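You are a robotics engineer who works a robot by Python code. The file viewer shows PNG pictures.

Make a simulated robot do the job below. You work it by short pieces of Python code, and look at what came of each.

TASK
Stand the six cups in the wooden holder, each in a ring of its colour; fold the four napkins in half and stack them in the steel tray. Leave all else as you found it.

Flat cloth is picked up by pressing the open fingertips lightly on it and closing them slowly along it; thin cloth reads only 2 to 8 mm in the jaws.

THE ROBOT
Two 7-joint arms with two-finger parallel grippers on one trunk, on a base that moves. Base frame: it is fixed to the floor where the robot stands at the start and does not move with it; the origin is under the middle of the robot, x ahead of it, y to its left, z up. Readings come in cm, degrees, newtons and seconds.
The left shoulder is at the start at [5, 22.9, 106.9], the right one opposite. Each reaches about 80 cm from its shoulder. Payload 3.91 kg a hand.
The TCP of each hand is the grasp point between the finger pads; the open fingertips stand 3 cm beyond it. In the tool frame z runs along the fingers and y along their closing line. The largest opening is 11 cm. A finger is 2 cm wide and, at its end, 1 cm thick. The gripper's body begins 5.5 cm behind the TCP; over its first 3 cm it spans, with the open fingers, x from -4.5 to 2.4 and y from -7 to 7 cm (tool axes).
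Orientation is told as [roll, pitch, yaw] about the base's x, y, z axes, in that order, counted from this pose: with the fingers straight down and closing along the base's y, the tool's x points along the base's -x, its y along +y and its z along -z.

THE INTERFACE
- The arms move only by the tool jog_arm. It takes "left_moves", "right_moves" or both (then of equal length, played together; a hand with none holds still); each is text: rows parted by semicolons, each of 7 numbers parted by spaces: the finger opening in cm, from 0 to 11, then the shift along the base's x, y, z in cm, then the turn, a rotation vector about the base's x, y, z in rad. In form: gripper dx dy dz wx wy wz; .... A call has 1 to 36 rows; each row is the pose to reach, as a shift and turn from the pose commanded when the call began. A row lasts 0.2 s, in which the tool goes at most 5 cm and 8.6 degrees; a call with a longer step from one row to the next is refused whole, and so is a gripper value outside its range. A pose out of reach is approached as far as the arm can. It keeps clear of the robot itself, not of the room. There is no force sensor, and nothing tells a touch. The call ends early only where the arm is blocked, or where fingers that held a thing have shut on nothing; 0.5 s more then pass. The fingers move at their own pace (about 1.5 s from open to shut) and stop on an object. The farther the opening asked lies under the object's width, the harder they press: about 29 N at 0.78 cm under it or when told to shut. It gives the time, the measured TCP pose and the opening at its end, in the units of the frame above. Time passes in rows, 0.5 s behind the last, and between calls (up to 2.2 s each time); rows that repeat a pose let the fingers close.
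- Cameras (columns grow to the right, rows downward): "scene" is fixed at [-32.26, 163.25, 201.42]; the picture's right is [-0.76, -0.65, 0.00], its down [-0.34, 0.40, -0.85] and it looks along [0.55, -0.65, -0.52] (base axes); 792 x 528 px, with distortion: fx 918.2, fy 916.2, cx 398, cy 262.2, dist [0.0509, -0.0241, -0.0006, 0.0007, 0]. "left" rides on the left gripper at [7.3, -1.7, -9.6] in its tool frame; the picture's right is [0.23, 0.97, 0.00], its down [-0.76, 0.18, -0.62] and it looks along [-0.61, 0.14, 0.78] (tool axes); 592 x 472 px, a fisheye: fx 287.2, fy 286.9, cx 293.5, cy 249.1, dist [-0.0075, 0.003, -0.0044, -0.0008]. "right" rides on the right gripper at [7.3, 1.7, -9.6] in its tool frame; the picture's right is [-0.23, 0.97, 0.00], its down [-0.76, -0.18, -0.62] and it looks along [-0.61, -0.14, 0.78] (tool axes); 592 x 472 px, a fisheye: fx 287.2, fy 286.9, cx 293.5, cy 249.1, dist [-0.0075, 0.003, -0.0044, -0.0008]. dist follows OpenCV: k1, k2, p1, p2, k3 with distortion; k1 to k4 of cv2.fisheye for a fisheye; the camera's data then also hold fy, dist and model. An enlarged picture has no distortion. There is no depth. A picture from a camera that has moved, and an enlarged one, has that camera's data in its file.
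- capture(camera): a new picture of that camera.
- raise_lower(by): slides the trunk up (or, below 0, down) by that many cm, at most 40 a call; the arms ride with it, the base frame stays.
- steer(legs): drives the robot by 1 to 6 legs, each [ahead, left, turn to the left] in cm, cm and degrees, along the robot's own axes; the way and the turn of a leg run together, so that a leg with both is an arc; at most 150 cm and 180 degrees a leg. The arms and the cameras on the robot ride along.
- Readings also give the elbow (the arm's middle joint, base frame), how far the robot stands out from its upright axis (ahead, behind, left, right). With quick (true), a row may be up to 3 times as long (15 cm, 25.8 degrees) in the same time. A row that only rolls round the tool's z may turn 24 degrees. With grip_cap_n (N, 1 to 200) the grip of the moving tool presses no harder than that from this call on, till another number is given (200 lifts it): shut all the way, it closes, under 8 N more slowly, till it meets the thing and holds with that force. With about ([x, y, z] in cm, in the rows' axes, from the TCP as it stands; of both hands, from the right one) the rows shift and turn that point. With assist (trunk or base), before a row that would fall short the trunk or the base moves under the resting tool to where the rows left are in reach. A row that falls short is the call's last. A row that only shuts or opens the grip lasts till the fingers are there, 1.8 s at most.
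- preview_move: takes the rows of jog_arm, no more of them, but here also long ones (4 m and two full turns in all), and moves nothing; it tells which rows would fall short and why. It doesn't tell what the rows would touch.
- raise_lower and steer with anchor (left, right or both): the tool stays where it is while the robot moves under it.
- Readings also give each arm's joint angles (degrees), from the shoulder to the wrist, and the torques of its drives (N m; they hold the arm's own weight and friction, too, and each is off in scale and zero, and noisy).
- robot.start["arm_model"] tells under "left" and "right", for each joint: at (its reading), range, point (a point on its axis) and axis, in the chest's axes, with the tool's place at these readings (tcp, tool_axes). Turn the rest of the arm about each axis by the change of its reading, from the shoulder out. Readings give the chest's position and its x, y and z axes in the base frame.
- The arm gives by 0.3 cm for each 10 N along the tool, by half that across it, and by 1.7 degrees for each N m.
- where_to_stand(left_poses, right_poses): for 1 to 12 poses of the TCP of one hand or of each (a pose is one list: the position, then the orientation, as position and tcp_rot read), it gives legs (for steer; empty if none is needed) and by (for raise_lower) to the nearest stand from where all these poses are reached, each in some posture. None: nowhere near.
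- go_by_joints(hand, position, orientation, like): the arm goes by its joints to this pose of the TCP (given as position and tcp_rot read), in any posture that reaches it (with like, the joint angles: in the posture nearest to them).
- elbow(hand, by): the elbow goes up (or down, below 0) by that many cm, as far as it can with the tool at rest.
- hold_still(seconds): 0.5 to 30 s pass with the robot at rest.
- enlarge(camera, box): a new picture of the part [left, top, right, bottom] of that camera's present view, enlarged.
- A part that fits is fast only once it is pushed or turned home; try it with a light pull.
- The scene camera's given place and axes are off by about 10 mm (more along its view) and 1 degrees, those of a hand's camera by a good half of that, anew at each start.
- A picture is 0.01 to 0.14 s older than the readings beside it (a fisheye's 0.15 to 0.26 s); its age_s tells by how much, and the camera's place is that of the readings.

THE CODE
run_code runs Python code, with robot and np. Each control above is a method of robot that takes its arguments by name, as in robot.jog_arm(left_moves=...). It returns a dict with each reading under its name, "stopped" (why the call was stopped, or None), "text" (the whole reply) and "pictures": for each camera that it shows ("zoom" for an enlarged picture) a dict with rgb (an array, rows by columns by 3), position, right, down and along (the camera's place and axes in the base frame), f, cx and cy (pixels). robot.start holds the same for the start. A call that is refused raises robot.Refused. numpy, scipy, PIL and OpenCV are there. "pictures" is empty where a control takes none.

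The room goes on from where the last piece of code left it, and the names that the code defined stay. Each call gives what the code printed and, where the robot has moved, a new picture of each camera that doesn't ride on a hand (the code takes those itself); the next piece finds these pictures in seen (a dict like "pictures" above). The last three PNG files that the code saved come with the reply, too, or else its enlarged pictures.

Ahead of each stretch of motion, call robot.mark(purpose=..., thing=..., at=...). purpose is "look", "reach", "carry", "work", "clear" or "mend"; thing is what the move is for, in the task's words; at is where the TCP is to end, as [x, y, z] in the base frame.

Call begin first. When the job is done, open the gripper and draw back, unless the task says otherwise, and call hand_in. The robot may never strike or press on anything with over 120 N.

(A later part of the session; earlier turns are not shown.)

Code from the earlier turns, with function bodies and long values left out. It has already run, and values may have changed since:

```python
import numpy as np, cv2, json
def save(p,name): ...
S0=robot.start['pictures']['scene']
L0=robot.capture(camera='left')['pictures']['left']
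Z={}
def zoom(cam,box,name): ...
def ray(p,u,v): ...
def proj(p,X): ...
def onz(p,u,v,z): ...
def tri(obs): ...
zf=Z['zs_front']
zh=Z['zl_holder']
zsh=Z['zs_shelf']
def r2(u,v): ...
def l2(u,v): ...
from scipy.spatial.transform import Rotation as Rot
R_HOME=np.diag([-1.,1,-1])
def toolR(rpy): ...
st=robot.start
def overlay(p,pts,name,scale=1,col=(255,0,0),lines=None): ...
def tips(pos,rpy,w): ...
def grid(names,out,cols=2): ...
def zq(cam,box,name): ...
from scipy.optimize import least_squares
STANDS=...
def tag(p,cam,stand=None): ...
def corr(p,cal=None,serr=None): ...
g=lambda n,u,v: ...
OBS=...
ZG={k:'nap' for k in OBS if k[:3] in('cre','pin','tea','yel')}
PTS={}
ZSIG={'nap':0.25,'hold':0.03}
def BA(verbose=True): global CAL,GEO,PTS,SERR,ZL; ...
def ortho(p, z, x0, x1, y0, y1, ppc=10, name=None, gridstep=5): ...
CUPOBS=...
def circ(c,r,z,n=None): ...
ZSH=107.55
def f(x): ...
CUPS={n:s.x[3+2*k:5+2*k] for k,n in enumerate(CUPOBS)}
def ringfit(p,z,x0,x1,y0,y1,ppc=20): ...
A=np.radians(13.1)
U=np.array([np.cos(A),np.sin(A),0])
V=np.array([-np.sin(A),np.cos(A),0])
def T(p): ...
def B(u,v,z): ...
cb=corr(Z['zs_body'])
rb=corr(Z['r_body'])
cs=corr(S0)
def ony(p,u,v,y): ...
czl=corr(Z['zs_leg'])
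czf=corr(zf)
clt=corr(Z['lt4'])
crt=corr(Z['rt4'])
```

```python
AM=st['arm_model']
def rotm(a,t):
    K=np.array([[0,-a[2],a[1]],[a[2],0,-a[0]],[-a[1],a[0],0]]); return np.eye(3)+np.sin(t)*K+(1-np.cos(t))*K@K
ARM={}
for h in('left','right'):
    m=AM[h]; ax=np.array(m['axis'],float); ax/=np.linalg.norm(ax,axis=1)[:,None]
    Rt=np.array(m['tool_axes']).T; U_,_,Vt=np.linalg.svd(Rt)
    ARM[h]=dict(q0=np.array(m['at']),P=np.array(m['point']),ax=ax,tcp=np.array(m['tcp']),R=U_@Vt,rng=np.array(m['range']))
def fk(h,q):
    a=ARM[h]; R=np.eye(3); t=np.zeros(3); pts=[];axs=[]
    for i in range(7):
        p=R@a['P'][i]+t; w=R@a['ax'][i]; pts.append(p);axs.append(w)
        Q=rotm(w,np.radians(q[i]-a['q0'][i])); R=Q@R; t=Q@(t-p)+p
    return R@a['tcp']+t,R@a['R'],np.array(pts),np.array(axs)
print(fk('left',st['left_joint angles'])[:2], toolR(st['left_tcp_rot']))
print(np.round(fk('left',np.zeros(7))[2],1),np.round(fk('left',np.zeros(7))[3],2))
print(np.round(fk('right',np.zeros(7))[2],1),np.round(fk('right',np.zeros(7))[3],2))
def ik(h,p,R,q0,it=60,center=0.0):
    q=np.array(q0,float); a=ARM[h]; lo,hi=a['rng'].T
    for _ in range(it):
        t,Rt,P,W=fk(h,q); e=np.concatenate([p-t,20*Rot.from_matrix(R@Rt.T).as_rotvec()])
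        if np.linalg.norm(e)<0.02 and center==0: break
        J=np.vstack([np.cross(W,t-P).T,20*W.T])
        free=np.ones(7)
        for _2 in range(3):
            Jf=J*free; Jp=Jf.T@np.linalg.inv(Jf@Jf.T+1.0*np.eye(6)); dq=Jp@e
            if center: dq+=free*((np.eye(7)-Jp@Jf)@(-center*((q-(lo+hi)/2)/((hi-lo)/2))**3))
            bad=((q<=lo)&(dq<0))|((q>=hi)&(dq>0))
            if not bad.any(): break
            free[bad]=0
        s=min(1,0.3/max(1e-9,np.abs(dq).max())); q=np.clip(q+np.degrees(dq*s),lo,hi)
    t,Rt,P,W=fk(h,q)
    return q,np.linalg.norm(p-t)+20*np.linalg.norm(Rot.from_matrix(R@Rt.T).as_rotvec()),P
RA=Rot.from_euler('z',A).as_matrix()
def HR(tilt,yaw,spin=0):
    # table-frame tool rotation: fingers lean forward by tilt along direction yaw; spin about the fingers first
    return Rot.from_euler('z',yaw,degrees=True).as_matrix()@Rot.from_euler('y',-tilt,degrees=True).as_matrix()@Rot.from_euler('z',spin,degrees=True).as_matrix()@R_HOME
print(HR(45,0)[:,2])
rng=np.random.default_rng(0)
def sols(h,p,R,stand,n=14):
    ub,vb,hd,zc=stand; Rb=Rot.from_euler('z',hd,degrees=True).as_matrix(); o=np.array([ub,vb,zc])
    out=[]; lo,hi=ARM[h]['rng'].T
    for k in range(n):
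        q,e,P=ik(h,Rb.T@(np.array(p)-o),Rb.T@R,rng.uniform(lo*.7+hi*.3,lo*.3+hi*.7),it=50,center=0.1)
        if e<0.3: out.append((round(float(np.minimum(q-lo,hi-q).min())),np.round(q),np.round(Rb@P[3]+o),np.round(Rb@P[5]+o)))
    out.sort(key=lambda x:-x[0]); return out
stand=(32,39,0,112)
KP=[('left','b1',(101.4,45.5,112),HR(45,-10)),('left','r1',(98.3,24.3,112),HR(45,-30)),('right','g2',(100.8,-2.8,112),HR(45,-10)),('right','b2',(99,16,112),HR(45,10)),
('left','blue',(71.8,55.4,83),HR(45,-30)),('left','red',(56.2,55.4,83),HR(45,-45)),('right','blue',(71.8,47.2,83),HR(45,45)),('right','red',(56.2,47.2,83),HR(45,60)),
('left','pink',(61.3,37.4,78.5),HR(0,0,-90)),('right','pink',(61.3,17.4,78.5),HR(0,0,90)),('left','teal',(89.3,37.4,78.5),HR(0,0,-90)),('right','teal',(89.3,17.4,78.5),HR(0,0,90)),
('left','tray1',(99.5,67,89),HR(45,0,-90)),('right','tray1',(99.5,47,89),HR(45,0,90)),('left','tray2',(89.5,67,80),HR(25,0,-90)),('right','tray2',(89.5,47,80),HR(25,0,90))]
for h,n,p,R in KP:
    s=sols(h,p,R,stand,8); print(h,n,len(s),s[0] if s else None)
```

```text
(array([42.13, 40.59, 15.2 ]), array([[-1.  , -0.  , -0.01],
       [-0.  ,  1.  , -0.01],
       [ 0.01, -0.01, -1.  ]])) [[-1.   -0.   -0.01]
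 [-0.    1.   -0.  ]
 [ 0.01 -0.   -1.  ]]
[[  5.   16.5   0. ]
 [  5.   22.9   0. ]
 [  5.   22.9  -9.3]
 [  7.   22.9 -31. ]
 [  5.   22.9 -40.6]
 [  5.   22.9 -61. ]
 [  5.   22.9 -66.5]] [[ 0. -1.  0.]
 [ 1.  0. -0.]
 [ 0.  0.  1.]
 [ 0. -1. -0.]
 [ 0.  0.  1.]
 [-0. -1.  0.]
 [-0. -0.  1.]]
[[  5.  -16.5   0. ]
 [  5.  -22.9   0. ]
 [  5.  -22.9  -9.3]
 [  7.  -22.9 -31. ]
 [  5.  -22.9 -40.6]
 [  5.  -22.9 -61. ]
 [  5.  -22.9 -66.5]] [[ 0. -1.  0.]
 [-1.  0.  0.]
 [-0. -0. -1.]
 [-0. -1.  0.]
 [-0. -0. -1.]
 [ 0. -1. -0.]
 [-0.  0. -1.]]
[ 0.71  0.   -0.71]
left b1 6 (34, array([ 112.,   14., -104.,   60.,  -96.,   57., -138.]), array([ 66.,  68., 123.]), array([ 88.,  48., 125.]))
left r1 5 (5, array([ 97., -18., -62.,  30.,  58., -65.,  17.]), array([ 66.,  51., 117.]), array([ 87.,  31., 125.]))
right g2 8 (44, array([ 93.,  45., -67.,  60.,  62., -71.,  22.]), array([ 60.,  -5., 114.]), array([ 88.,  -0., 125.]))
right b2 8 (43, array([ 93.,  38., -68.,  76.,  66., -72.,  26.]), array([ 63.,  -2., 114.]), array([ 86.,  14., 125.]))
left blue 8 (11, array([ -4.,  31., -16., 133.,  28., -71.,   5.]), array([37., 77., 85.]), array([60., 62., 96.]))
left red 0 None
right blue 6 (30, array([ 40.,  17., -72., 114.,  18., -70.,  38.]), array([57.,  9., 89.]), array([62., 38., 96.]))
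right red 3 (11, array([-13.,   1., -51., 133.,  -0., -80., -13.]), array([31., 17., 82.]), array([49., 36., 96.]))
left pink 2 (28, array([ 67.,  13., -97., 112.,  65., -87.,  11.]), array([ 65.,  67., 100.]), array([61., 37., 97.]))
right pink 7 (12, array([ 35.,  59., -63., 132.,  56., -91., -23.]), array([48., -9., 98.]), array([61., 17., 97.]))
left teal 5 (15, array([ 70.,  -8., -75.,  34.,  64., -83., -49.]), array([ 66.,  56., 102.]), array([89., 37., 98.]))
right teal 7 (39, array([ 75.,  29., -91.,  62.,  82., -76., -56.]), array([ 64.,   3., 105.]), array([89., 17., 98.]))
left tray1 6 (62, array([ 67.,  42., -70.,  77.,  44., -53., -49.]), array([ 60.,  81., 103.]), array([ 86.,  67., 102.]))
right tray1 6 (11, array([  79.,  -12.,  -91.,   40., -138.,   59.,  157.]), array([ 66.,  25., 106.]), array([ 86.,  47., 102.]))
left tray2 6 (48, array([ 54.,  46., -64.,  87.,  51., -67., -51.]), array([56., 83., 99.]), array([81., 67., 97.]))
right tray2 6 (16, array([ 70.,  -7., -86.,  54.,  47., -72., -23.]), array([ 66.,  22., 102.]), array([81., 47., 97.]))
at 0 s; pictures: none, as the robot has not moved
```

```python
r=robot.preview_move(left_moves="7 10 -10 -5 0 -0.78 0", right_moves="7 10 -15 -10 0 -0.78 0"); print(r)
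def best(h,p,R,stand,seed):
    ub,vb,hd,zc=stand; Rb=Rot.from_euler('z',hd,degrees=True).as_matrix(); o=np.array([ub,vb,zc]); lo,hi=ARM[h]['rng'].T
    q,e,P=ik(h,Rb.T@(np.array(p)-o),Rb.T@R,seed,it=60,center=0.15)
    return f"e{e:.1f} m{np.minimum(q-lo,hi-q).min():.0f} q{np.round(q).astype(int).tolist()} el{np.round(Rb@P[3]+o).astype(int).tolist()} w{np.round(Rb@P[5]+o).astype(int).tolist()}"
seed=[60,30,-65,80,50,-70,0]
for stand in [(30,30,0,120),(30,34,0,122),(32,38,0,124)]:
    print(stand)
    for h,n,p,R in [('left','b1',(100.4,45.5,114),HR(45,-10)),('left','g1',(99.4,36.2,114),HR(45,-20)),('left','r1',(97.3,24.8,114),HR(45,-30)),('right','g2',(99.8,-2.8,114),HR(45,0)),('right','b2',(98,16,114),HR(45,15)),
('left','blue',(71.8,55.4,83),HR(45,-30)),('left','red',(56.2,55.4,83),HR(45,-40)),('left','redup',(56.2,55.4,93),HR(45,-40)),('right','blue',(71.8,47.2,83),HR(45,45)),('right','red',(56.2,47.2,83),HR(45,60)),('right','redup',(56.2,47.2,93),HR(45,60))]:
        print(' ',h,n,best(h,p,R,stand,seed))
```

```text
{'stopped': None, 'text': 'every row is in reach', 'every row is in reach': '', 'pictures': {}}
(30, 30, 0, 120)
  left b1 e0.0 m44 q[83, 24, -62, 68, 52, -71, 28] el[64, 64, 117] w[87, 48, 127]
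  left g1 e0.0 m39 q[84, 16, -64, 65, 55, -68, 25] el[65, 60, 118] w[87, 41, 127]
  left r1 e0.0 m26 q[87, 3, -66, 57, 58, -65, 22] el[66, 53, 119] w[86, 32, 127]
  right g2 e0.0 m45 q[79, 40, -55, 68, 54, -70, 21] el[60, -11, 117] w[86, -3, 127]
  right b2 e0.0 m44 q[82, 27, -63, 75, 56, -71, 28] el[63, -6, 117] w[85, 13, 127]
  left blue e0.0 m28 q[14, 67, -51, 116, 30, -29, 31] el[39, 81, 107] w[60, 62, 96]
  left red e0.0 m12 q[-2, 87, -62, 132, -31, -20, 82] el[36, 84, 117] w[46, 64, 96]
  left redup e2.2 m0 q[32, 103, -84, 144, 0, -11, 61] el[32, 84, 125] w[47, 66, 105]
  right blue e0.0 m23 q[34, 0, -73, 86, 9, -58, 35] el[53, 9, 95] w[62, 38, 96]
  right red e0.0 m28 q[17, 5, -77, 107, 1, -63, 23] el[44, 7, 90] w[49, 36, 96]
  right redup e0.0 m25 q[36, 2, -83, 118, 12, -79, 37] el[54, 8, 95] w[49, 36, 106]
(30, 34, 0, 122)
  left b1 e0.0 m43 q[82, 20, -63, 66, 49, -70, 32] el[65, 66, 119] w[87, 48, 127]
  left g1 e0.0 m33 q[83, 10, -65, 61, 52, -67, 28] el[66, 61, 119] w[87, 41, 127]
  left r1 e0.0 m19 q[86, -4, -67, 50, 55, -63, 23] el[66, 53, 120] w[86, 32, 127]
  right g2 e0.0 m48 q[76, 42, -52, 65, 56, -67, 16] el[59, -9, 117] w[86, -3, 127]
  right b2 e0.0 m46 q[78, 32, -60, 77, 56, -69, 24] el[62, -4, 118] w[85, 13, 127]
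  left blue e0.0 m29 q[13, 59, -52, 115, 22, -34, 33] el[40, 83, 105] w[60, 62, 96]
  left red e0.0 m12 q[-5, 77, -59, 132, -19, -26, 64] el[35, 87, 113] w[46, 64, 96]
  left redup e2.7 m0 q[10, 92, -65, 144, -9, -22, 67] el[36, 88, 122] w[47, 66, 105]
  right blue e0.0 m29 q[30, 6, -70, 90, 9, -55, 31] el[51, 10, 96] w[62, 38, 96]
  right red e0.0 m34 q[13, 12, -74, 110, 2, -59, 20] el[43, 7, 92] w[49, 36, 96]
  right redup e0.0 m21 q[29, 10, -79, 123, 10, -77, 31] el[50, 8, 95] w[49, 36, 106]
(32, 38, 0, 124)
  left b1 e0.0 m41 q[80, 18, -66, 71, 45, -71, 40] el[67, 69, 120] w[87, 48, 127]
  left g1 e0.0 m30 q[82, 7, -68, 64, 48, -67, 35] el[68, 63, 120] w[87, 41, 127]
  left r1 e0.0 m15 q[84, -8, -70, 50, 52, -62, 28] el[67, 55, 122] w[86, 32, 127]
  right g2 e0.0 m50 q[71, 48, -49, 69, 58, -65, 13] el[58, -7, 118] w[86, -3, 127]
  right b2 e0.0 m48 q[74, 40, -58, 83, 57, -67, 23] el[61, -3, 118] w[85, 13, 127]
  left blue e0.0 m29 q[10, 52, -53, 115, 12, -38, 38] el[42, 85, 104] w[60, 62, 96]
  left red e0.0 m13 q[-7, 67, -62, 131, -21, -32, 60] el[36, 89, 110] w[46, 64, 96]
  left redup e3.2 m0 q[1, 80, -64, 144, -15, -32, 63] el[38, 91, 117] w[47, 65, 104]
  right blue e0.0 m35 q[24, 12, -68, 96, 7, -53, 29] el[50, 10, 96] w[62, 38, 96]
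  right red e0.0 m30 q[7, 19, -73, 114, 0, -54, 19] el[41, 7, 94] w[49, 36, 96]
  right redup e0.0 m15 q[18, 17, -76, 129, 5, -74, 24] el[47, 8, 95] w[49, 36, 106]
at 0 s; pictures: scene
```

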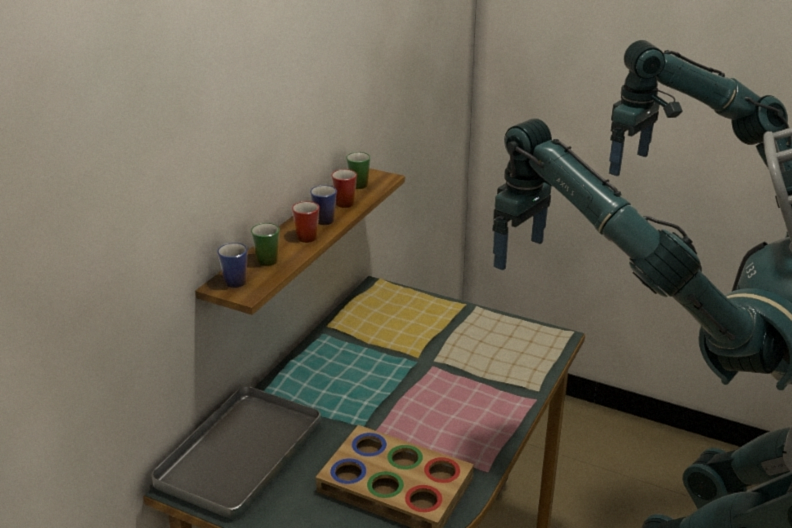

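```python
TILT=40; GOFF=1.5
def cupTCP(G,R): return np.array(G,float)-GOFF*R[:,2]
ZG_SH=ZSH+7.17-1.7; ZG_HO=76.4+7.17-1.7
for stand in [(30,30,0,122),(30,30,0,124),(29,29,0,124)]:
    print(stand)
    for h,n,G,R in [('left','b1',(101.4,45.5,ZG_SH),HR(TILT,-10)),('left','r1',(98.3,24.3,ZG_SH),HR(TILT,-25)),('left','r1up',(97.3,24.3,ZG_SH+3),HR(TILT,-25)),('right','g2',(100.8,-2.8,ZG_SH),HR(TILT,0)),('right','b2',(99,16,ZG_SH),HR(TILT,15)),
('left','blue',(71.8,55.4,ZG_HO),HR(TILT,-40)),('left','red',(56.2,55.4,ZG_HO),HR(TILT,-55)),('left','redup',(56.2,55.4,ZG_HO+9),HR(TILT,-55)),('right','blue',(71.8,47.2,ZG_HO),HR(TILT,45)),('right','red',(56.2,47.2,ZG_HO),HR(TILT,55)),('right','redup',(56.2,47.2,ZG_HO+9),HR(TILT,55))]:
        print(' ',h,n,best(h,cupTCP(G,R),R,stand,seed))
    for h,n,p,R in [('left','cream',(61.3,10,78.5),HR(0,0,-90)),('right','cream',(61.3,-10,78.5),HR(0,0,90))]:
        print(' ',h,n,best(h,p,R,stand,seed))
```

```text
(30, 30, 0, 122)
  left b1 e0.0 m42 q[83, 22, -63, 63, 55, -73, 26] el[64, 63, 120] w[88, 48, 129]
  left r1 e0.0 m22 q[87, -1, -68, 52, 57, -69, 25] el[66, 51, 121] w[86, 30, 129]
  left r1up e0.0 m23 q[91, 0, -69, 54, 60, -72, 27] el[66, 51, 123] w[85, 30, 132]
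  right g2 e0.0 m42 q[80, 38, -56, 64, 57, -73, 19] el[60, -11, 119] w[88, -3, 129]
  right b2 e0.0 m42 q[83, 26, -64, 71, 58, -73, 26] el[64, -5, 119] w[86, 13, 129]
  left blue e0.0 m33 q[17, 68, -54, 111, 53, -29, 3] el[40, 81, 110] w[62, 64, 98]
  left red e0.0 m17 q[3, 87, -63, 127, 29, -9, 14] el[36, 84, 119] w[49, 66, 98]
  left redup e0.0 m4 q[10, 102, -61, 140, 49, -9, 6] el[35, 84, 127] w[49, 66, 107]
  right blue e0.0 m22 q[35, -1, -74, 84, 12, -60, 34] el[53, 9, 97] w[62, 38, 98]
  right red e0.0 m26 q[15, 3, -77, 104, -2, -68, 27] el[43, 7, 92] w[49, 36, 98]
  right redup e0.0 m24 q[31, 1, -83, 116, 8, -84, 38] el[51, 9, 96] w[49, 36, 107]
  left cream e0.0 m0 q[46, -23, -88, 55, 45, -83, -10] el[55, 39, 103] w[61, 10, 98]
  right cream e0.0 m38 q[21, 76, -60, 106, 63, -59, -56] el[39, -23, 114] w[61, -10, 97]
(30, 30, 0, 124)
  left b1 e0.0 m44 q[81, 23, -62, 64, 54, -71, 26] el[64, 63, 120] w[88, 48, 129]
  left r1 e0.0 m23 q[85, 0, -68, 53, 55, -68, 26] el[66, 51, 122] w[86, 30, 129]
  left r1up e0.0 m24 q[88, 1, -69, 55, 58, -70, 28] el[66, 52, 124] w[85, 30, 132]
  right g2 e0.0 m44 q[78, 38, -56, 64, 56, -71, 20] el[60, -11, 120] w[88, -3, 129]
  right b2 e0.0 m43 q[80, 26, -64, 72, 57, -72, 26] el[63, -5, 120] w[86, 13, 129]
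  left blue e0.0 m36 q[17, 65, -54, 108, 52, -27, 2] el[40, 80, 111] w[62, 64, 98]
  left red e0.0 m21 q[2, 83, -63, 123, 29, -8, 13] el[36, 83, 119] w[49, 66, 98]
  left redup e0.0 m6 q[8, 99, -63, 138, 42, -10, 10] el[35, 84, 127] w[49, 66, 107]
  right blue e0.0 m22 q[33, -1, -73, 81, 10, -57, 32] el[52, 10, 98] w[62, 38, 98]
  right red e0.0 m26 q[13, 3, -76, 101, -3, -64, 26] el[42, 7, 94] w[49, 36, 98]
  right redup e0.0 m25 q[26, 2, -81, 114, 5, -81, 34] el[49, 8, 96] w[49, 36, 107]
  left cream e0.4 m0 q[45, -23, -90, 52, 45, -79, -10] el[54, 39, 104] w[61, 10, 98]
  right cream e0.0 m41 q[20, 73, -60, 103, 62, -58, -57] el[40, -22, 114] w[61, -10, 97]
(29, 29, 0, 124)
  left b1 e0.0 m45 q[81, 22, -61, 60, 54, -70, 23] el[63, 62, 120] w[88, 48, 129]
  left r1 e0.0 m23 q[85, 0, -67, 50, 56, -67, 23] el[65, 50, 122] w[86, 30, 129]
  left r1up e0.0 m24 q[88, 1, -68, 53, 58, -70, 25] el[65, 51, 124] w[85, 30, 132]
  right g2 e0.0 m44 q[78, 35, -56, 61, 54, -71, 19] el[60, -10, 120] w[88, -3, 129]
  right b2 e0.0 m44 q[81, 23, -63, 68, 56, -71, 25] el[63, -4, 120] w[86, 13, 129]
  left blue e0.0 m39 q[17, 65, -54, 105, 57, -27, -3] el[39, 79, 111] w[62, 64, 98]
  left red e0.0 m23 q[5, 84, -65, 121, 46, -7, -3] el[35, 83, 119] w[49, 66, 98]
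  left redup e0.0 m9 q[7, 99, -59, 135, 58, -8, -5] el[35, 83, 127] w[49, 66, 107]
  right blue e0.0 m20 q[34, -3, -74, 77, 12, -56, 32] el[52, 10, 99] w[62, 38, 98]
  right red e0.0 m25 q[15, 2, -77, 99, -2, -64, 26] el[42, 7, 94] w[49, 36, 98]
  right redup e0.0 m23 q[28, 0, -81, 111, 7, -79, 35] el[49, 8, 97] w[49, 36, 107]
  left cream e0.0 m1 q[42, -22, -84, 52, 40, -81, -14] el[53, 38, 103] w[61, 10, 98]
  right cream e0.0 m42 q[22, 71, -61, 102, 61, -60, -56] el[39, -23, 114] w[61, -10, 97]
at 0 s; pictures: none, as the robot has not moved
```

```python
LAST=[st]
def show(r):
    LAST[0]=r
    print('t',r.get('time'),'stopped:',r['stopped'])
    for h in('left','right'):
        if h+'_position' in r:
            R=RA.T@toolR(r[h+'_tcp_rot'])
            print(' ',h,'T',T(r[h+'_position']),'z',R[:,2],'w',r[h+'_grip_width'],'q',r[h+'_joint angles'],'el',T(r[h+'_elbow']))
    if 'chest position' in r: print('  chest',T(r['chest position']),'base',r.get('robot x, y, heading'),'ax',r['chest axes'][0],r['chest axes'][2],r.get('stands out'))
    extra=[l for l in r['text'].split('\n') if not any(l.startswith(k) for k in('time','left_','right_','trunk travel','robot x','stands out','chest'))]
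    if extra: print('  >>',extra)
    return r
robot.mark(purpose='reach',thing='cups on the shelf',at=B(92,45,121).round(1).tolist())
r=show(robot.steer(legs=[[25.8,32.3,13.1]]))
```

```text
t 3.7 stopped: None
  left T [ 72.61  69.58 122.02] z [-0.01 -0.   -1.  ] w 11.0 q [-20.5, 138.3, 36.1, 65.0, 130.5, -112.1, 7.6] el [ 45.38  71.86 128.71]
  right T [ 71.52  30.36 126.29] z [ 0.    0.01 -1.  ] w 11.0 q [142.6, -4.0, -105.3, 43.3, 140.9, -115.1, 51.9] el [ 53.95  10.35 130.99]
  chest [ 30.07  29.41 106.88] base [22.69, 35.43, 12.5] ax [0.9762, 0.2168, -0.0001] [0.0001, 0.0002, 1.0] [47.0, 30.0, 50.0, 30.0]
at 4 s; pictures: scene
```

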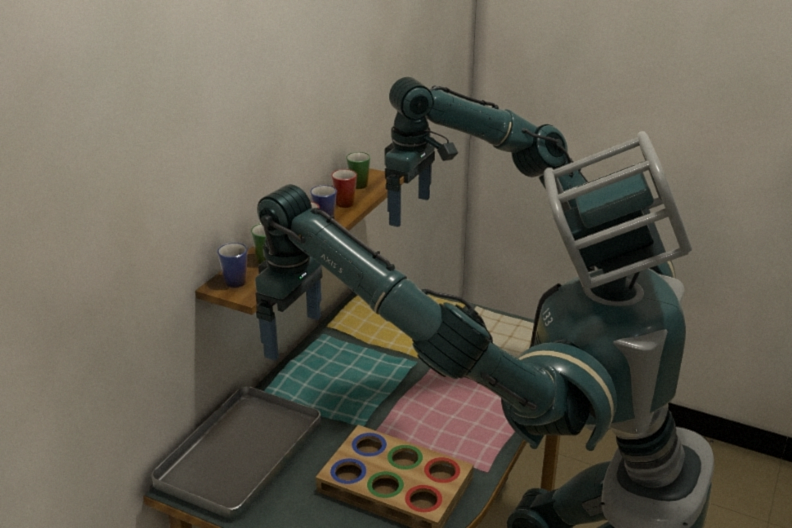

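```python
def snap(h,name):
    r=LAST[0]; STANDS[name]=(np.array(r[h+'_position']),toolR(r[h+'_tcp_rot']))
    p=tag(robot.capture(camera=h)['pictures'][h],h,name); Z[name]=p; return p
def zh_(h,stand,box,name): return tag(zq(h,[int(round(b)) for b in box],name),h,stand)
def zat(h,stand,X,half,name):
    p=Z[stand] if h!='scene' else S0
    u,v=proj(corr(p),X)[0]; H,W=p['rgb'].shape[:2]
    k=1.5 if h=='scene' else 1
    u=np.clip(u,half*k,W-half*k); v=np.clip(v,half,H-half)
    return zh_(h,stand,[u-half*k,v-half,u+half*k,v+half],name)
snap('left','L1');snap('right','R1')
allp=np.array([PTS[k] for k in PTS])
overlay(corr(Z['L1']),allp,'a.png',2);overlay(corr(Z['R1']),allp,'b.png',2)
```

```text
at 4 s; pictures: a.png, b.png
```

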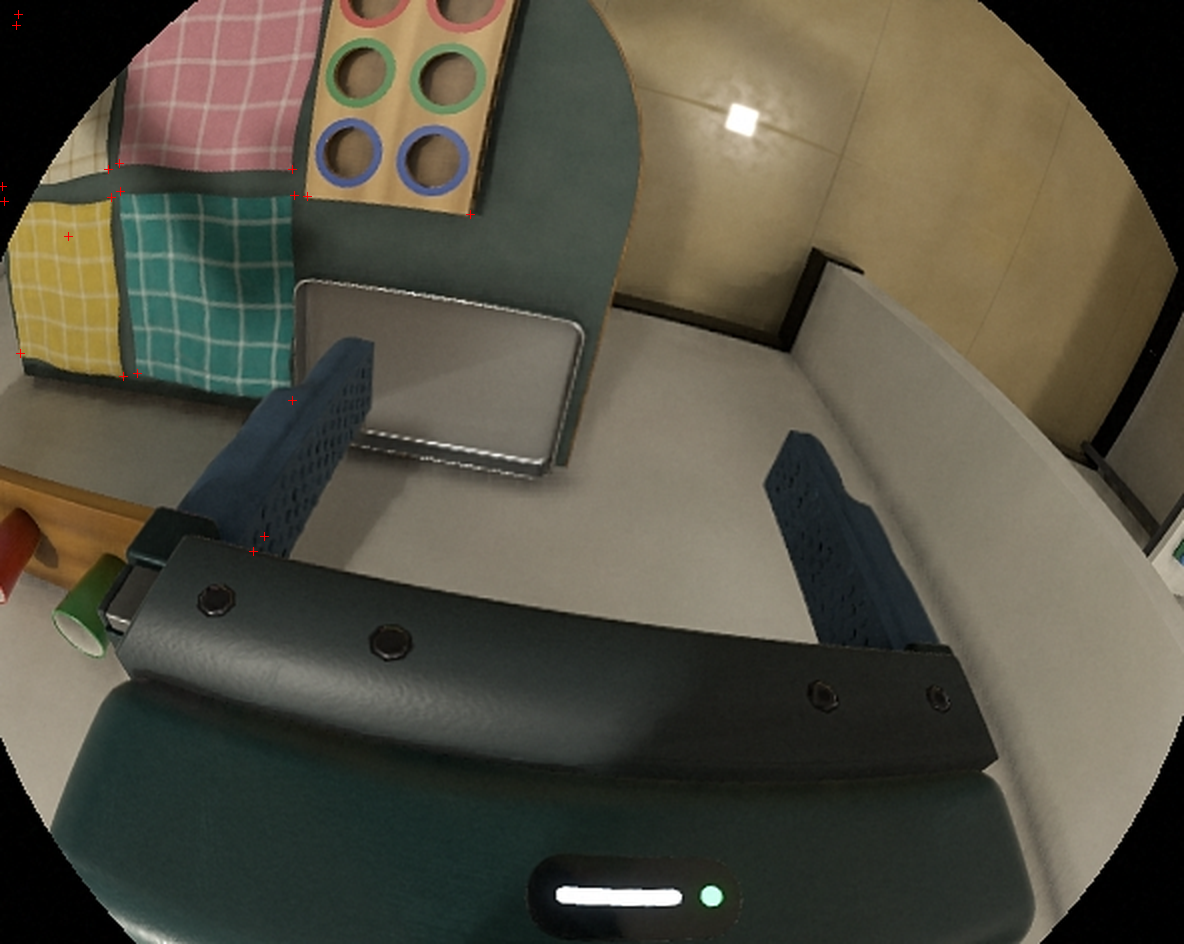

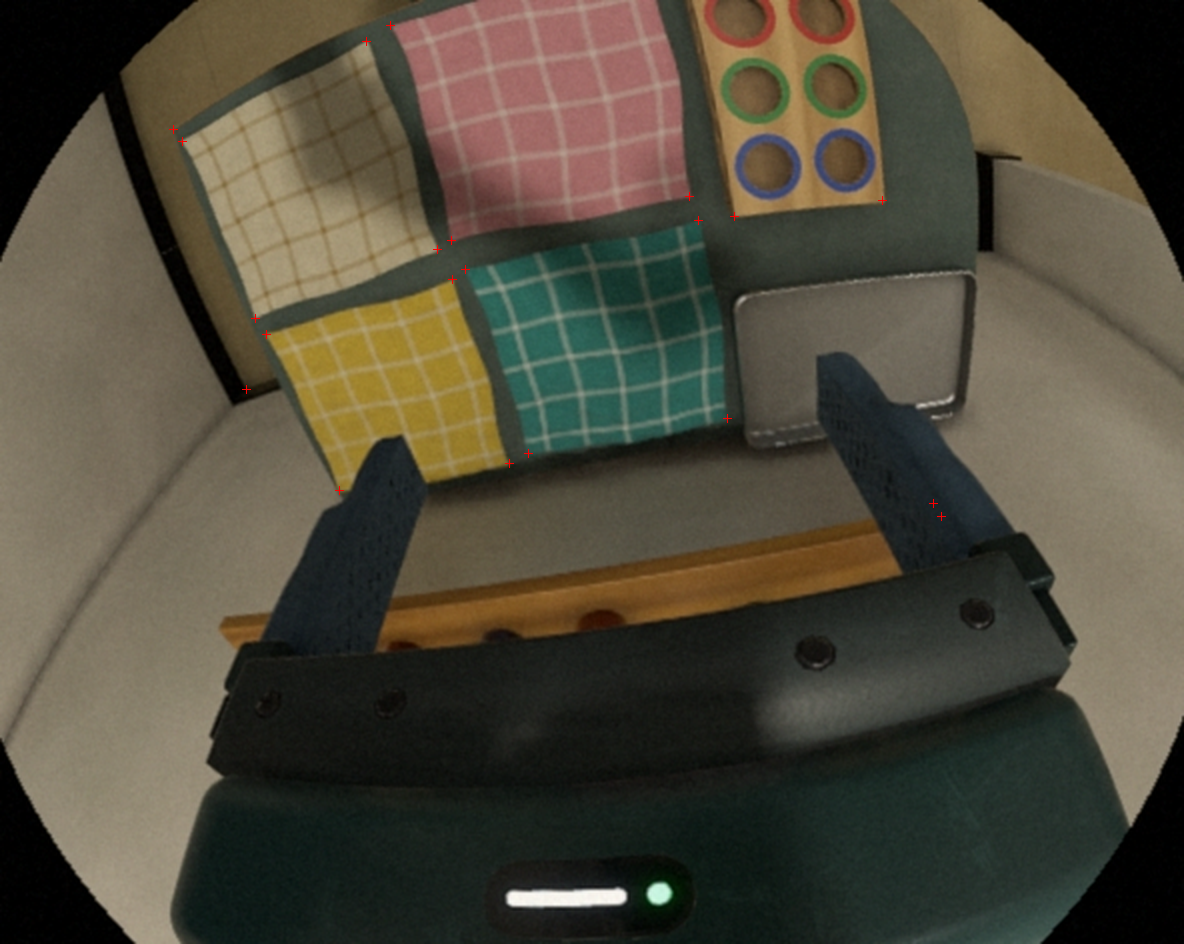

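```python
zh_('right','R1',[80,5,250,175],'r1a');zh_('right','R1',[310,0,460,130],'r1b');zh_('right','R1',[95,185,285,335],'r1c');zh_('right','R1',[345,110,505,250],'r1d')
grid(['r1a','r1b','r1c','r1d'],'g1.png')
zh_('left','L1',[135,0,265,120],'l1a');zh_('left','L1',[0,70,160,210],'l1b');zh_('left','L1',[135,120,315,250],'l1c');zh_('left','L1',[0,235,100,345],'l1d')
grid(['l1a','l1b','l1c','l1d'],'g2.png')
```

```text
g1.png 592 592
g2.png 592 592
at 4 s; pictures: g1.png, g2.png
```

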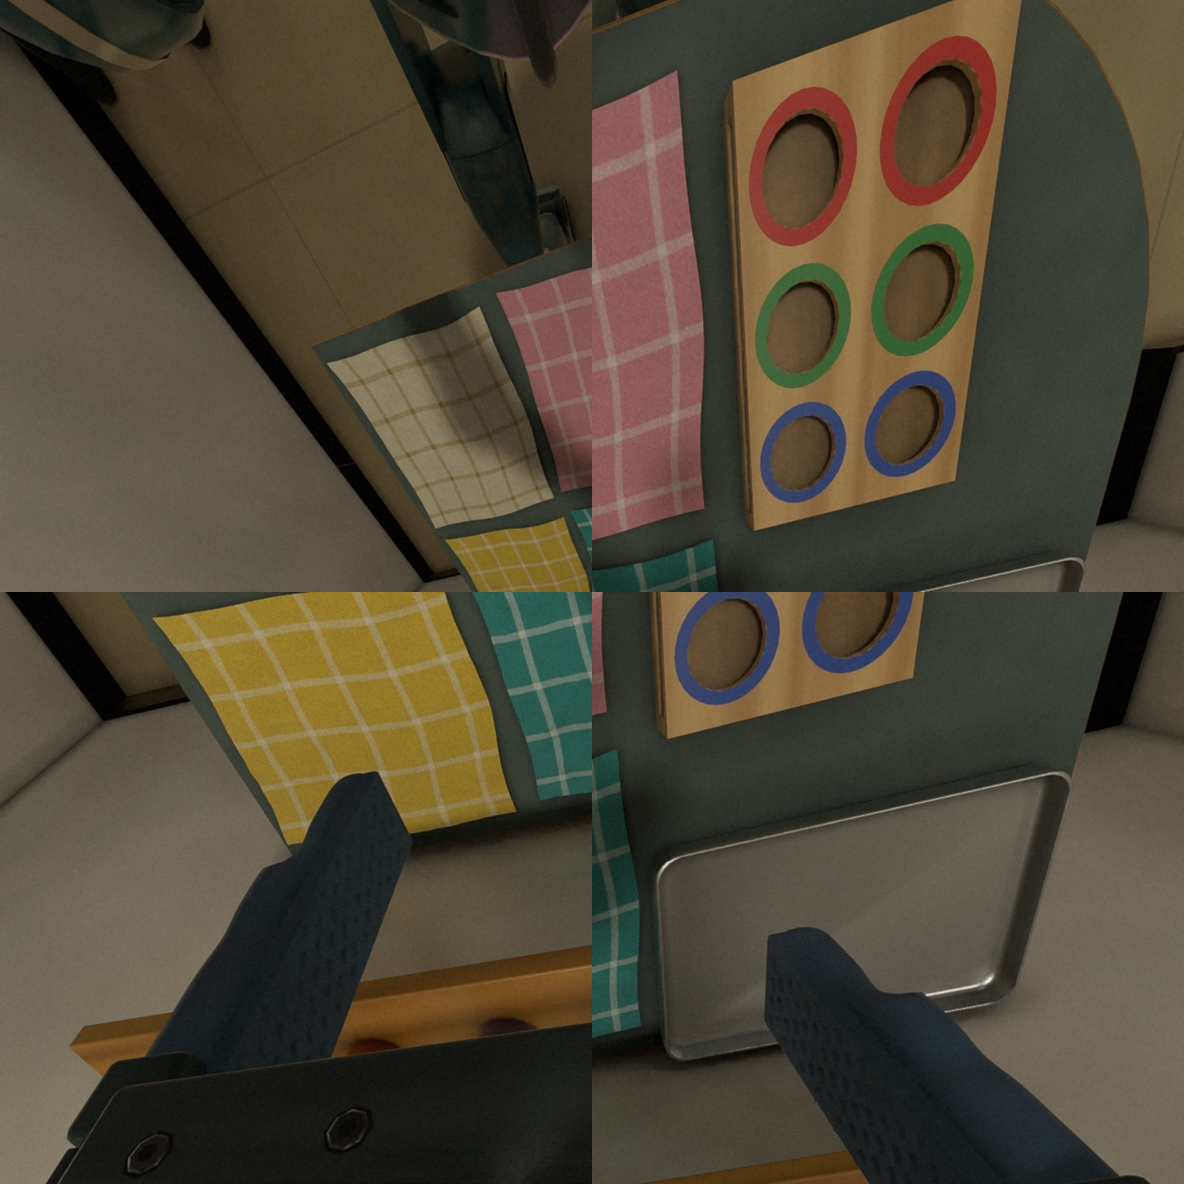

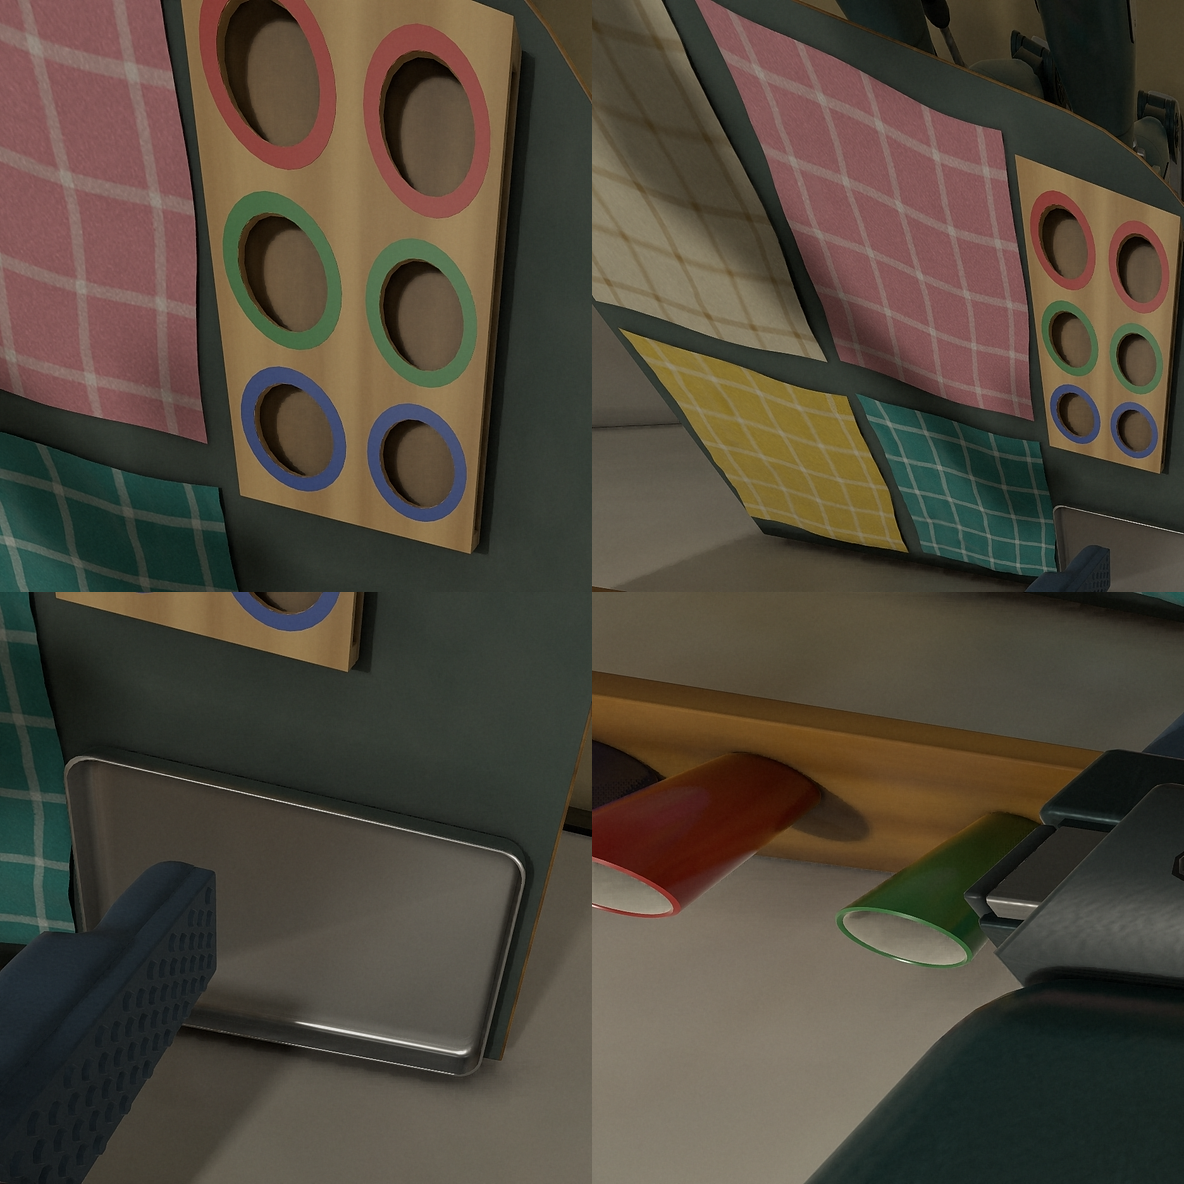

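```python
def add(n,*o): OBS.setdefault(n,[]).extend(o)
add('cream--',g('r1a',327,364));add('cream-+',g('r1a',480,307));add('cream++',g('r1a',554,497),g('l1b',828,361));add('cream+-',g('r1a',436,528))
add('pink--',g('r1a',496,292));add('pink+-',g('r1a',562,492),g('l1b',841,361));add('pink-+',g('r1b',678,70),g('l1b',1001,130));add('pink++',g('r1b',704,508),g('l1a',208,443))
add('teal-+',g('r1b',713,540),g('l1a',218,487));add('teal--',g('l1b',856,394));add('teal+-',g('r1c',540,800),g('l1b',921,553));add('teal++',g('r1d',641,1027))
add('yel--',g('r1c',152,617),g('l1b',619,329));add('yel-+',g('r1a',565,517),g('l1b',847,396));add('yel++',g('r1c',516,812),g('l1b',908,551));add('yel+-',g('r1c',287,845),g('l1b',752,517))
add('hold--',g('r1b',734,81),g('l1b',1015,154));add('hold+-',g('r1b',755,530),g('l1a',240,495));add('hold++',g('r1b',955,480),g('l1a',471,553));add('hold-+',g('l1a',513,15))
add('floor',g('r1c',126,697))
add('shelf--',(zsh,684,127),g('r1c',70,1046));add('shelf--b',(zsh,684,143),g('r1c',85,1025))
ZG['shelf--']='shelf';ZG['shelf-+']='shelf';ZSIG['shelf']=0.05
BA()
for k in PTS: print(k,T(PTS[k]))
```

```text
cost 21.10210881158704 geo [ 0.96  5.51  3.01  2.27  2.53  4.6  -6.2 ] {'hold': np.float64(79.44809600027578), 'nap': np.float64(76.00615527462077), 'shelf': np.float64(107.68579711201868)}
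scene [-0.36 -0.44  0.18  0.56  0.43  0.18]
left [ 0.03  0.09 -0.14 -0.18  0.26 -0.32]
right [-0.5  -0.09 -0.25  0.19 -0.28 -0.58]
L0 [-0.11 -0.02  0.19  0.14 -0.17  0.01]
R0 [ 0.05  0.06 -0.08 -0.27  0.03  0.05]
L1 [-0.02  0.06  0.08  0.03  0.04 -0.13]
R1 [ 0.05 -0.11 -0.23 -0.09  0.08  0.14]
[]
cream-- [ 48.83 -12.85  76.  ]
cream-+ [48.93 12.38 76.01]
cream++ [73.75 12.6  75.96]
cream+- [ 73.79 -12.68  75.97]
pink-- [48.31 15.23 76.05]
pink-+ [49.5  40.37 76.06]
pink++ [74.38 39.54 75.93]
pink+- [73.24 14.37 75.81]
teal-- [76.78 14.77 76.01]
teal-+ [77.08 39.93 76.09]
teal+- [101.55  14.69  76.1 ]
teal++ [101.96  39.92  76.06]
yel-- [ 76.12 -12.17  76.11]
yel-+ [77.47 13.1  75.91]
yel++ [102.37  11.85  76.11]
yel+- [101.19 -13.5   75.88]
hold-- [51.51 43.13 79.45]
hold-+ [51.53 59.49 79.44]
hold++ [76.46 59.48 79.45]
hold+- [76.47 43.11 79.45]
tab-- [ 46.69 -13.78  75.57]
floor [105.16 -83.62   0.01]
shelf-+ [ 93.54  51.57 107.69]
shelf-+b [ 93.61  51.65 106.09]
shelf-- [ 93.32 -11.83 107.69]
shelf--b [ 92.93 -11.27 106.41]
at 4 s; pictures: none, as the robot has not moved
```

```python
ZSH=107.69
c1=corr(Z['zs_c1']);c2=corr(Z['zs_c2'])
CUPOBS={k:((c1 if k in('b1','g1') else c2),)+v[1:] for k,v in CUPOBS.items()}
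def fcup(x):
    R,r,h=x[:3]; res=[]
    for k,(n,o) in enumerate(CUPOBS.items()):
        c=x[3+2*k:5+2*k]; a=proj(o[0],circ(c,R,ZSH+h)); b=proj(o[0],circ(c,r,ZSH))
        res+=[a[:,0].min()-o[1],a[:,0].max()-o[2],a[:,1].min()-o[3],a[:,1].max()-o[4],b[:,1].max()-o[5]]
        if o[6]: res.append((b[:,0].min()-o[6])/2)
        res.append((b[:,0].max()-o[7])/2)
    return res
s=least_squares(fcup,[2.8,2,8,88,68,90,58,92,48,94,38,96,28,98,18])
CR,Cr,CH=s.x[:3]; CUPS={n:T(s.x[3+2*k:5+2*k]) for k,n in enumerate(CUPOBS)}; print(s.x[:3],CUPS)
RINGS={}
for p in (zh,Z['r1b'],Z['l1a']):
    o,im=ringfit(p,ZL['hold'],34,67,52,78)
    for k,c,a,b in o:
        t=T(c); RINGS.setdefault(k+('L' if t[1]>51 else 'R'),[]).append(t)
print(RINGS); RINGS={k:np.mean(v,0) for k,v in RINGS.items()}
robot.mark(purpose='reach',thing='cups on the shelf',at=B(94,46,121).round(1).tolist())
r=show(robot.raise_lower(by=17,anchor='both'))
```

```text
[2.81 2.07 7.16] {'b1': array([101.38,  45.53]), 'g1': array([100.35,  36.03]), 'r1': array([98.26, 24.31]), 'b2': array([98.92, 16.01]), 'r2': array([99.02,  6.92]), 'g2': array([100.78,  -2.75])}
{'rL': [array([56.21, 55.42]), array([56.15, 55.36])], 'rR': [array([56.2 , 47.21]), array([56.14, 47.16]), array([56.27, 47.19])], 'gL': [array([64.01, 55.4 ]), array([63.95, 55.35])], 'gR': [array([64. , 47.2]), array([63.94, 47.14])], 'bL': [array([71.81, 55.38]), array([71.75, 55.34]), array([71.9 , 55.33])], 'bR': [array([71.8 , 47.18]), array([71.75, 47.14]), array([71.83, 47.13])]}
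t 6.7 stopped: None
  left T [ 72.61  69.51 121.92] z [-0.01 -0.   -1.  ] w 11.0 q [-22.1, 123.0, 28.8, 93.6, 120.8, -91.1, 18.4] el [ 43.85  77.68 139.52]
  right T [ 71.5   30.33 126.2 ] z [ 0.    0.01 -1.  ] w 11.0 q [135.4, 7.9, -110.2, 82.1, 136.1, -86.6, 64.5] el [ 57.07   3.86 145.3 ]
  chest [ 30.04  29.43 123.83] base [22.7, 35.45, 12.5] ax [0.9762, 0.2168, 0.0] [0.0, 0.0, 1.0] [47.0, 30.0, 55.0, 32.0]
at 7 s; pictures: scene
```

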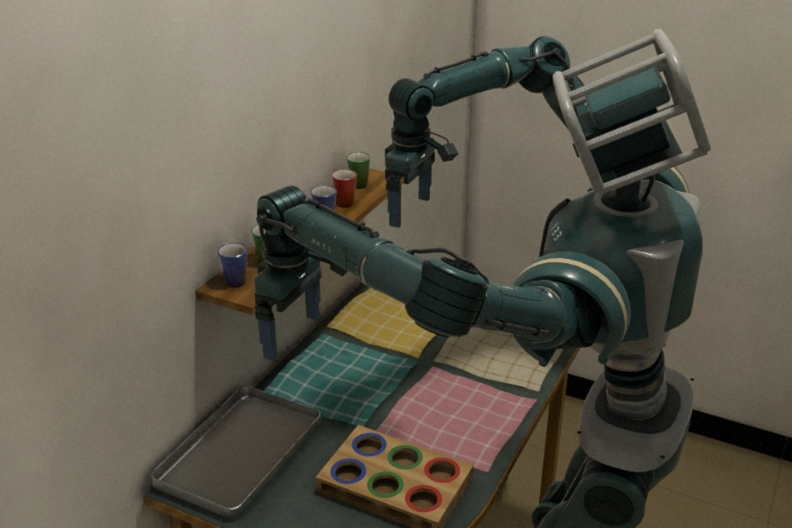

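```python
from scipy.interpolate import PchipInterpolator, CubicHermiteSpline
def toB(p): return RA@np.array(p,float)
CMD={}
def sync(h,grip=None):
    r=LAST[0]; CMD[h]=(T(r[h+'_position']),RA.T@toolR(r[h+'_tcp_rot']),grip if grip is not None else CMD[h][2])
sync('left',11);sync('right',11)
def track(start,wps,n=None):
    # wps: list of (row, p, R, grip); None keeps the previous value. returns poses for rows 1..n
    ts=[0];P=[np.array(start[0],float)];Rs=[start[1]];G=[start[2]]
    for t,p,R,g_ in wps:
        ts.append(t);P.append(P[-1] if p is None else np.array(p,float));Rs.append(Rs[-1] if R is None else R);G.append(G[-1] if g_ is None else g_)
    n=n or ts[-1]
    W=[Rot.from_matrix(R@start[1].T).as_rotvec() for R in Rs]
    Y=np.hstack([np.array(P),np.array(W)]); ts=np.array(ts,float)
    D=PchipInterpolator(ts,Y).derivative()(ts) if len(ts)>2 else np.zeros_like(Y); D[0]=0;D[-1]=0
    S=CubicHermiteSpline(ts,Y,D); out=[]
    for k in range(1,n+1):
        y=S(min(k,ts[-1])); i=min(np.searchsorted(ts,k),len(ts)-1)
        gr=G[i] if (G[i]==0 or G[i-1]==0) else np.interp(k,ts,G)
        out.append((y[:3],Rot.from_rotvec(y[3:]).as_matrix()@start[1],float(gr)))
    return out
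def rows(start,tr):
    out=[]
    for p,R,g_ in tr:
        d=toB(p-start[0]); w=RA@Rot.from_matrix(R@start[1].T).as_rotvec()
        out.append(f"{g_:.2f} {d[0]:.3f} {d[1]:.3f} {d[2]:.3f} {w[0]:.4f} {w[1]:.4f} {w[2]:.4f}")
    return '; '.join(out)
def steps(start,tr):
    s=[start]+tr
    return max(np.linalg.norm(b[0]-a[0]) for a,b in zip(s,s[1:])),max(np.degrees(np.linalg.norm(Rot.from_matrix(b[1]@a[1].T).as_rotvec())) for a,b in zip(s,s[1:]))
def boxpts(x,y,z,d=1.0):
    ax=[np.linspace(a,b,max(2,int(abs(b-a)/d)+1)) for a,b in(x,y,z)]
    G=np.stack(np.meshgrid(*ax,indexing='ij'),-1); m=np.ones(G.shape[:3],bool); m[1:-1,1:-1,1:-1]=False
    return G[m]
def sph(c,r,n=80):
    i=np.arange(n)+.5; ph=np.arccos(1-2*i/n); t=np.pi*(1+5**.5)*i
    return np.array(c)+r*np.stack([np.cos(t)*np.sin(ph),np.sin(t)*np.sin(ph),np.cos(ph)],1)
def handpts(h,w):
    f=[]
    for s in(-1,1):
        f+=[boxpts((-1,1),(s*w/2,s*(w/2+1)),(0.8,3),.5),boxpts((-1,1),(s*w/2,s*(w/2+1.7)),(-4.3,0.8),.7),boxpts((-1.3,1.3),(s*w/2,s*(w/2+2.1)),(-6,-4.3))]
    return {'fing':np.vstack(f),'body':np.vstack([boxpts((-4.5,2.4),(-7,7),(-11.5,-5.5),1.5),sph((0,0,-14),4.2),sph((0,0,-19),5)]),'cam':sph((8.3,-1.9 if h=='left' else 1.9,-10.8),2.8)}
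def dbox(P,lo,hi):
    q=np.maximum(np.array(lo)-P,P-np.array(hi)); return np.linalg.norm(np.maximum(q,0),axis=1)+np.minimum(q.max(1),0)
def dcup(P,c,z0):
    r=np.hypot(P[:,0]-c[0],P[:,1]-c[1])-(Cr+(CR-Cr)*np.clip((P[:,2]-z0)/CH,0,1)); dz=np.maximum(z0-P[:,2],P[:,2]-z0-CH)
    return np.hypot(np.maximum(r,0),np.maximum(dz,0))+np.minimum(np.maximum(r,dz),0)
ZT=75.6; ZHT=79.45; ZSEAT=76.5
BOXES={'shelf':((93.4,-12,106),(107,51.7,107.7)),'wall':((106,-100,0),(120,110,250)),'table':((46.6,-14,70),(106,75,ZT)),'holder':((51.5,43.1,ZT),(76.5,59.5,ZHT)),
'trayN':((85.3,41.7,ZT),(85.7,72.7,78.6)),'trayF':((105,41.7,ZT),(105.4,72.7,78.6)),'trayR':((85.3,41.6,ZT),(105.3,42,78.6)),'trayL':((85.3,72.4,ZT),(105.3,72.8,78.6))}
WCUPS={k:(v,ZSH) for k,v in CUPS.items()}
HELD={'left':None,'right':None}
def heldpts(h):
    c,Rg=HELD[h]  # cup base centre and cup axes in tool frame
    pts=np.vstack([circ((0,0),Cr+(CR-Cr)*f,CH*f,16) for f in(0,.33,.66,1)]); return pts@Rg.T+c
from scipy.spatial import cKDTree
def clear(trs,thr=2.0,skip=()):
    res={}; n=len(next(iter(trs.values())))
    for k in range(n):
        allp={}
        for h in('left','right'):
            p,R,g_=trs[h][k] if h in trs else CMD[h]
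            w=g_ if g_>0 else WCLOSED
            parts=handpts(h,w)
            if HELD[h] is not None: parts['cup']=heldpts(h)
            parts={a:P@R.T+p for a,P in parts.items()}; allp[h]=np.vstack(list(parts.values()))
            if h not in trs: continue
            for a,P in parts.items():
                ds={b:dbox(P,*bx).min() for b,bx in BOXES.items()}; ds.update({b:dcup(P,*c).min() for b,c in WCUPS.items()})
                for b,d in ds.items():
                    key=(h[0],a,b)
                    if d<thr and b not in skip and d<res.get(key,(99,))[0]: res[key]=(round(float(d),2),k+1)
        d=cKDTree(allp['left']).query(allp['right'])[0].min()
        if d<res.get('hands',(99,))[0]: res['hands']=(round(float(d),1),k+1)
    return res
WCLOSED=5.4
def plan(L=None,R=None,pv=True,thr=2.0):
    n=max(w[-1][0] for w in(L,R) if w); trs={}
    for h,w in(('left',L),('right',R)):
        if w: trs[h]=track(CMD[h],w,n); print(h,'rows',n,'max step %.1f cm %.1f deg'%steps(CMD[h],trs[h]))
    print('clear',clear(trs,thr))
    if pv: print('preview:',robot.preview_move(**{h+'_moves':rows(CMD[h],t) for h,t in trs.items()})['text'])
    return trs
def go(trs,**kw):
    r=robot.jog_arm(**{h+'_moves':rows(CMD[h],t) for h,t in trs.items()},**kw)
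    for h,t in trs.items(): CMD[h]=t[-1]
    show(r)
    for h in trs:
        print('  err',h,T(r[h+'_position'])-CMD[h][0],np.degrees(Rot.from_matrix(RA.T@toolR(r[h+'_tcp_rot'])@CMD[h][1].T).as_rotvec()))
    return r
GD=1.7
def grasp(c,yaw,z0=None):
    R=HR(TILT,yaw); return cupTCP((c[0],c[1],(ZSH if z0 is None else z0)+CH-GD),R),R
def back(pR,d): return pR[0]-d*pR[1][:,2]
YAW={'b1':-12,'g1':-18,'r1':-25,'b2':15,'r2':8,'g2':0}
gL=grasp(CUPS['b1'],YAW['b1']); gR=grasp(CUPS['b2'],YAW['b2'])
tr=plan([(12,back(gL,8),gL[1],7.4)],[(12,back(gR,8),gR[1],7.2)])
hL=grasp(RINGS['bL'],-40,ZSEAT); hR=grasp(RINGS['bR'],45,ZSEAT)
up=lambda z:np.array([0,0,z])
_=plan([(10,back(gL,8),gL[1],7.4),(14,gL[0],None,None),(17,gL[0]+[-3,0,3],None,None),(20,gL[0]+[-14,2,2],None,None),(30,hL[0]+up(6),hL[1],None),(33,hL[0],None,None)],
       [(10,back(gR,8),gR[1],7.2),(14,gR[0],None,None),(17,gR[0]+[-3,0,3],None,None),(20,gR[0]+[-14,2,2],None,None),(30,hR[0]+[0,-12,8],hR[1],None),(33,hR[0]+[0,-8,2],None,None)])
```

```text
left rows 12 max step 4.0 cm 5.2 deg
right rows 12 max step 3.4 cm 5.3 deg
clear {'hands': (19.0, 12)}
preview: every row is in reach
left rows 33 max step 4.5 cm 6.2 deg
right rows 33 max step 4.6 cm 6.3 deg
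clear {'hands': (7.3, 33), ('r', 'fing', 'r2'): (0.66, 13), ('l', 'fing', 'b1'): (0.58, 16), ('r', 'fing', 'r1'): (0.37, 14), ('r', 'fing', 'b2'): (0.41, 16), ('l', 'fing', 'g1'): (1.38, 15), ('l', 'fing', 'wall'): (1.95, 14), ('l', 'fing', 'holder'): (0.72, 33)}
preview: left hand would fall short: row 11, 12, 13, 14, 15, 16, 17, 31, 32, 33 (row 11: joint 1, 2 at its end (1 is at the shoulder); short by 0.9 cm and 0.0 degrees; another posture of the arm reaches the last pose; with assist the robot looks for a place from which the rows are in reach)
at 7 s; pictures: scene
```

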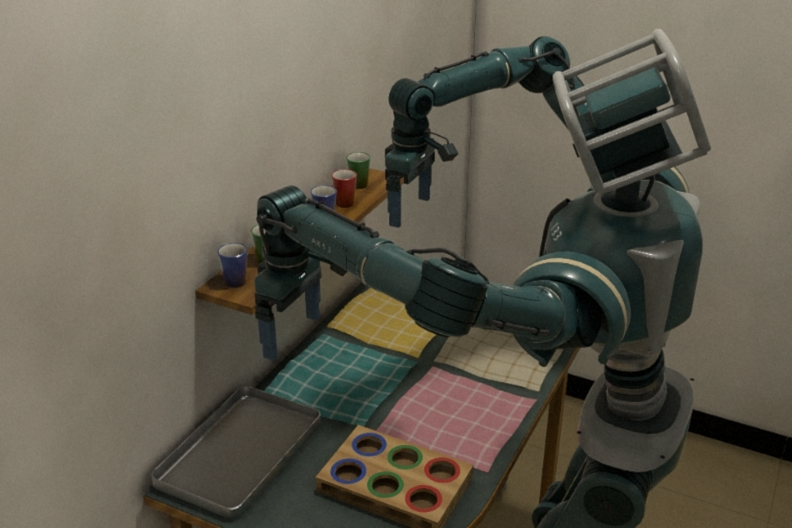

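```python
def chestTF():
    r=LAST[0]; return T(r['chest position']),RA.T@np.array(r['chest axes']).T
def ikT(h,p,R,seed,center=0.0,it=80):
    o,Rb=chestTF(); q,e,P=ik(h,Rb.T@(p-o),Rb.T@R,seed,it=it,center=center); return q,e,P@Rb.T+o
def fkT(h,q):
    o,Rb=chestTF(); t,R,P,_=fk(h,q); return Rb@t+o,Rb@R,P@Rb.T+o
q0=np.array(LAST[0]['left_joint angles'])
for tgt,R in [(back(gL,8),gL[1]),(np.array([86,52,123.]),gL[1]),(np.array([78,62,122.]),HR(30,-10))]:
  for sd in ([81,23,-62,64,54,-71,26],[90,60,-80,90,100,-60,0],[40,70,-30,90,90,-80,0]):
    q1,e,P=ikT('left',tgt,R,sd)
    path=np.array([fkT('left',q0+(q1-q0)*s)[0] for s in np.linspace(0,1,21)])
    d=(tgt-path[0]);d/=np.linalg.norm(d); dev=np.linalg.norm(np.cross(path-path[0],d),axis=1).max()
    print(tgt,np.round(q1),round(e,2),'el',P[3],'dev',round(dev,1),'min z',path[:,2].min().round(1),'max u',path[:,0].max().round(1),path[10])
```

```text
[ 95.41  46.8  120.43] [ 84.  32. -59.  79.  59. -81.  29.] 0.0 el [ 62.68  66.79 122.03] dev 17.9 min z 107.1 max u 95.4 [ 76.16  80.16 108.64]
[ 95.41  46.8  120.43] [101.  36. -87.  79.  75. -67.  35.] 0.0 el [ 61.15  68.63 129.11] dev 17.3 min z 106.9 max u 95.4 [ 77.24  77.69 107.91]
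[ 95.41  46.8  120.43] [ 78.  28. -47.  79.  51. -87.  25.] 0.0 el [ 63.22  65.03 119.24] dev 18.3 min z 106.8 max u 95.4 [ 75.89  80.9  108.61]
[ 86.  52. 123.] [ 82.  48. -53. 103.  66. -89.  35.] 0.0 el [ 57.33  74.07 121.97] dev 10.4 min z 112.8 max u 86.0 [ 72.58  77.45 113.66]
[ 86.  52. 123.] [105.  54. -84. 103.  78. -74.  40.] 0.0 el [ 54.7   75.94 129.1 ] dev 10.4 min z 112.8 max u 86.0 [ 73.38  76.37 113.35]
[ 86.  52. 123.] [ 74.  43. -41. 103.  60. -96.  31.] 0.02 el [ 58.59  72.15 118.71] dev 10.8 min z 112.5 max u 86.0 [ 72.35  77.75 113.37]
[ 78.  62. 122.] [ 79.  67. -48. 110.  81. -96.  29.] 0.0 el [ 49.12  80.05 122.51] dev 5.4 min z 116.8 max u 78.0 [ 68.85  77.33 117.78]
[ 78.  62. 122.] [106.  72. -81. 110.  88. -85.  30.] 0.0 el [ 46.69  80.95 127.38] dev 6.0 min z 116.2 max u 78.0 [ 68.76  77.55 117.01]
[ 78.  62. 122.] [  67.   60.  -31.  110.   75. -104.   27.] 0.0 el [ 51.11  78.58 119.12] dev 5.5 min z 116.7 max u 78.0 [ 68.82  77.24 117.63]
at 7 s; pictures: none, as the robot has not moved
```

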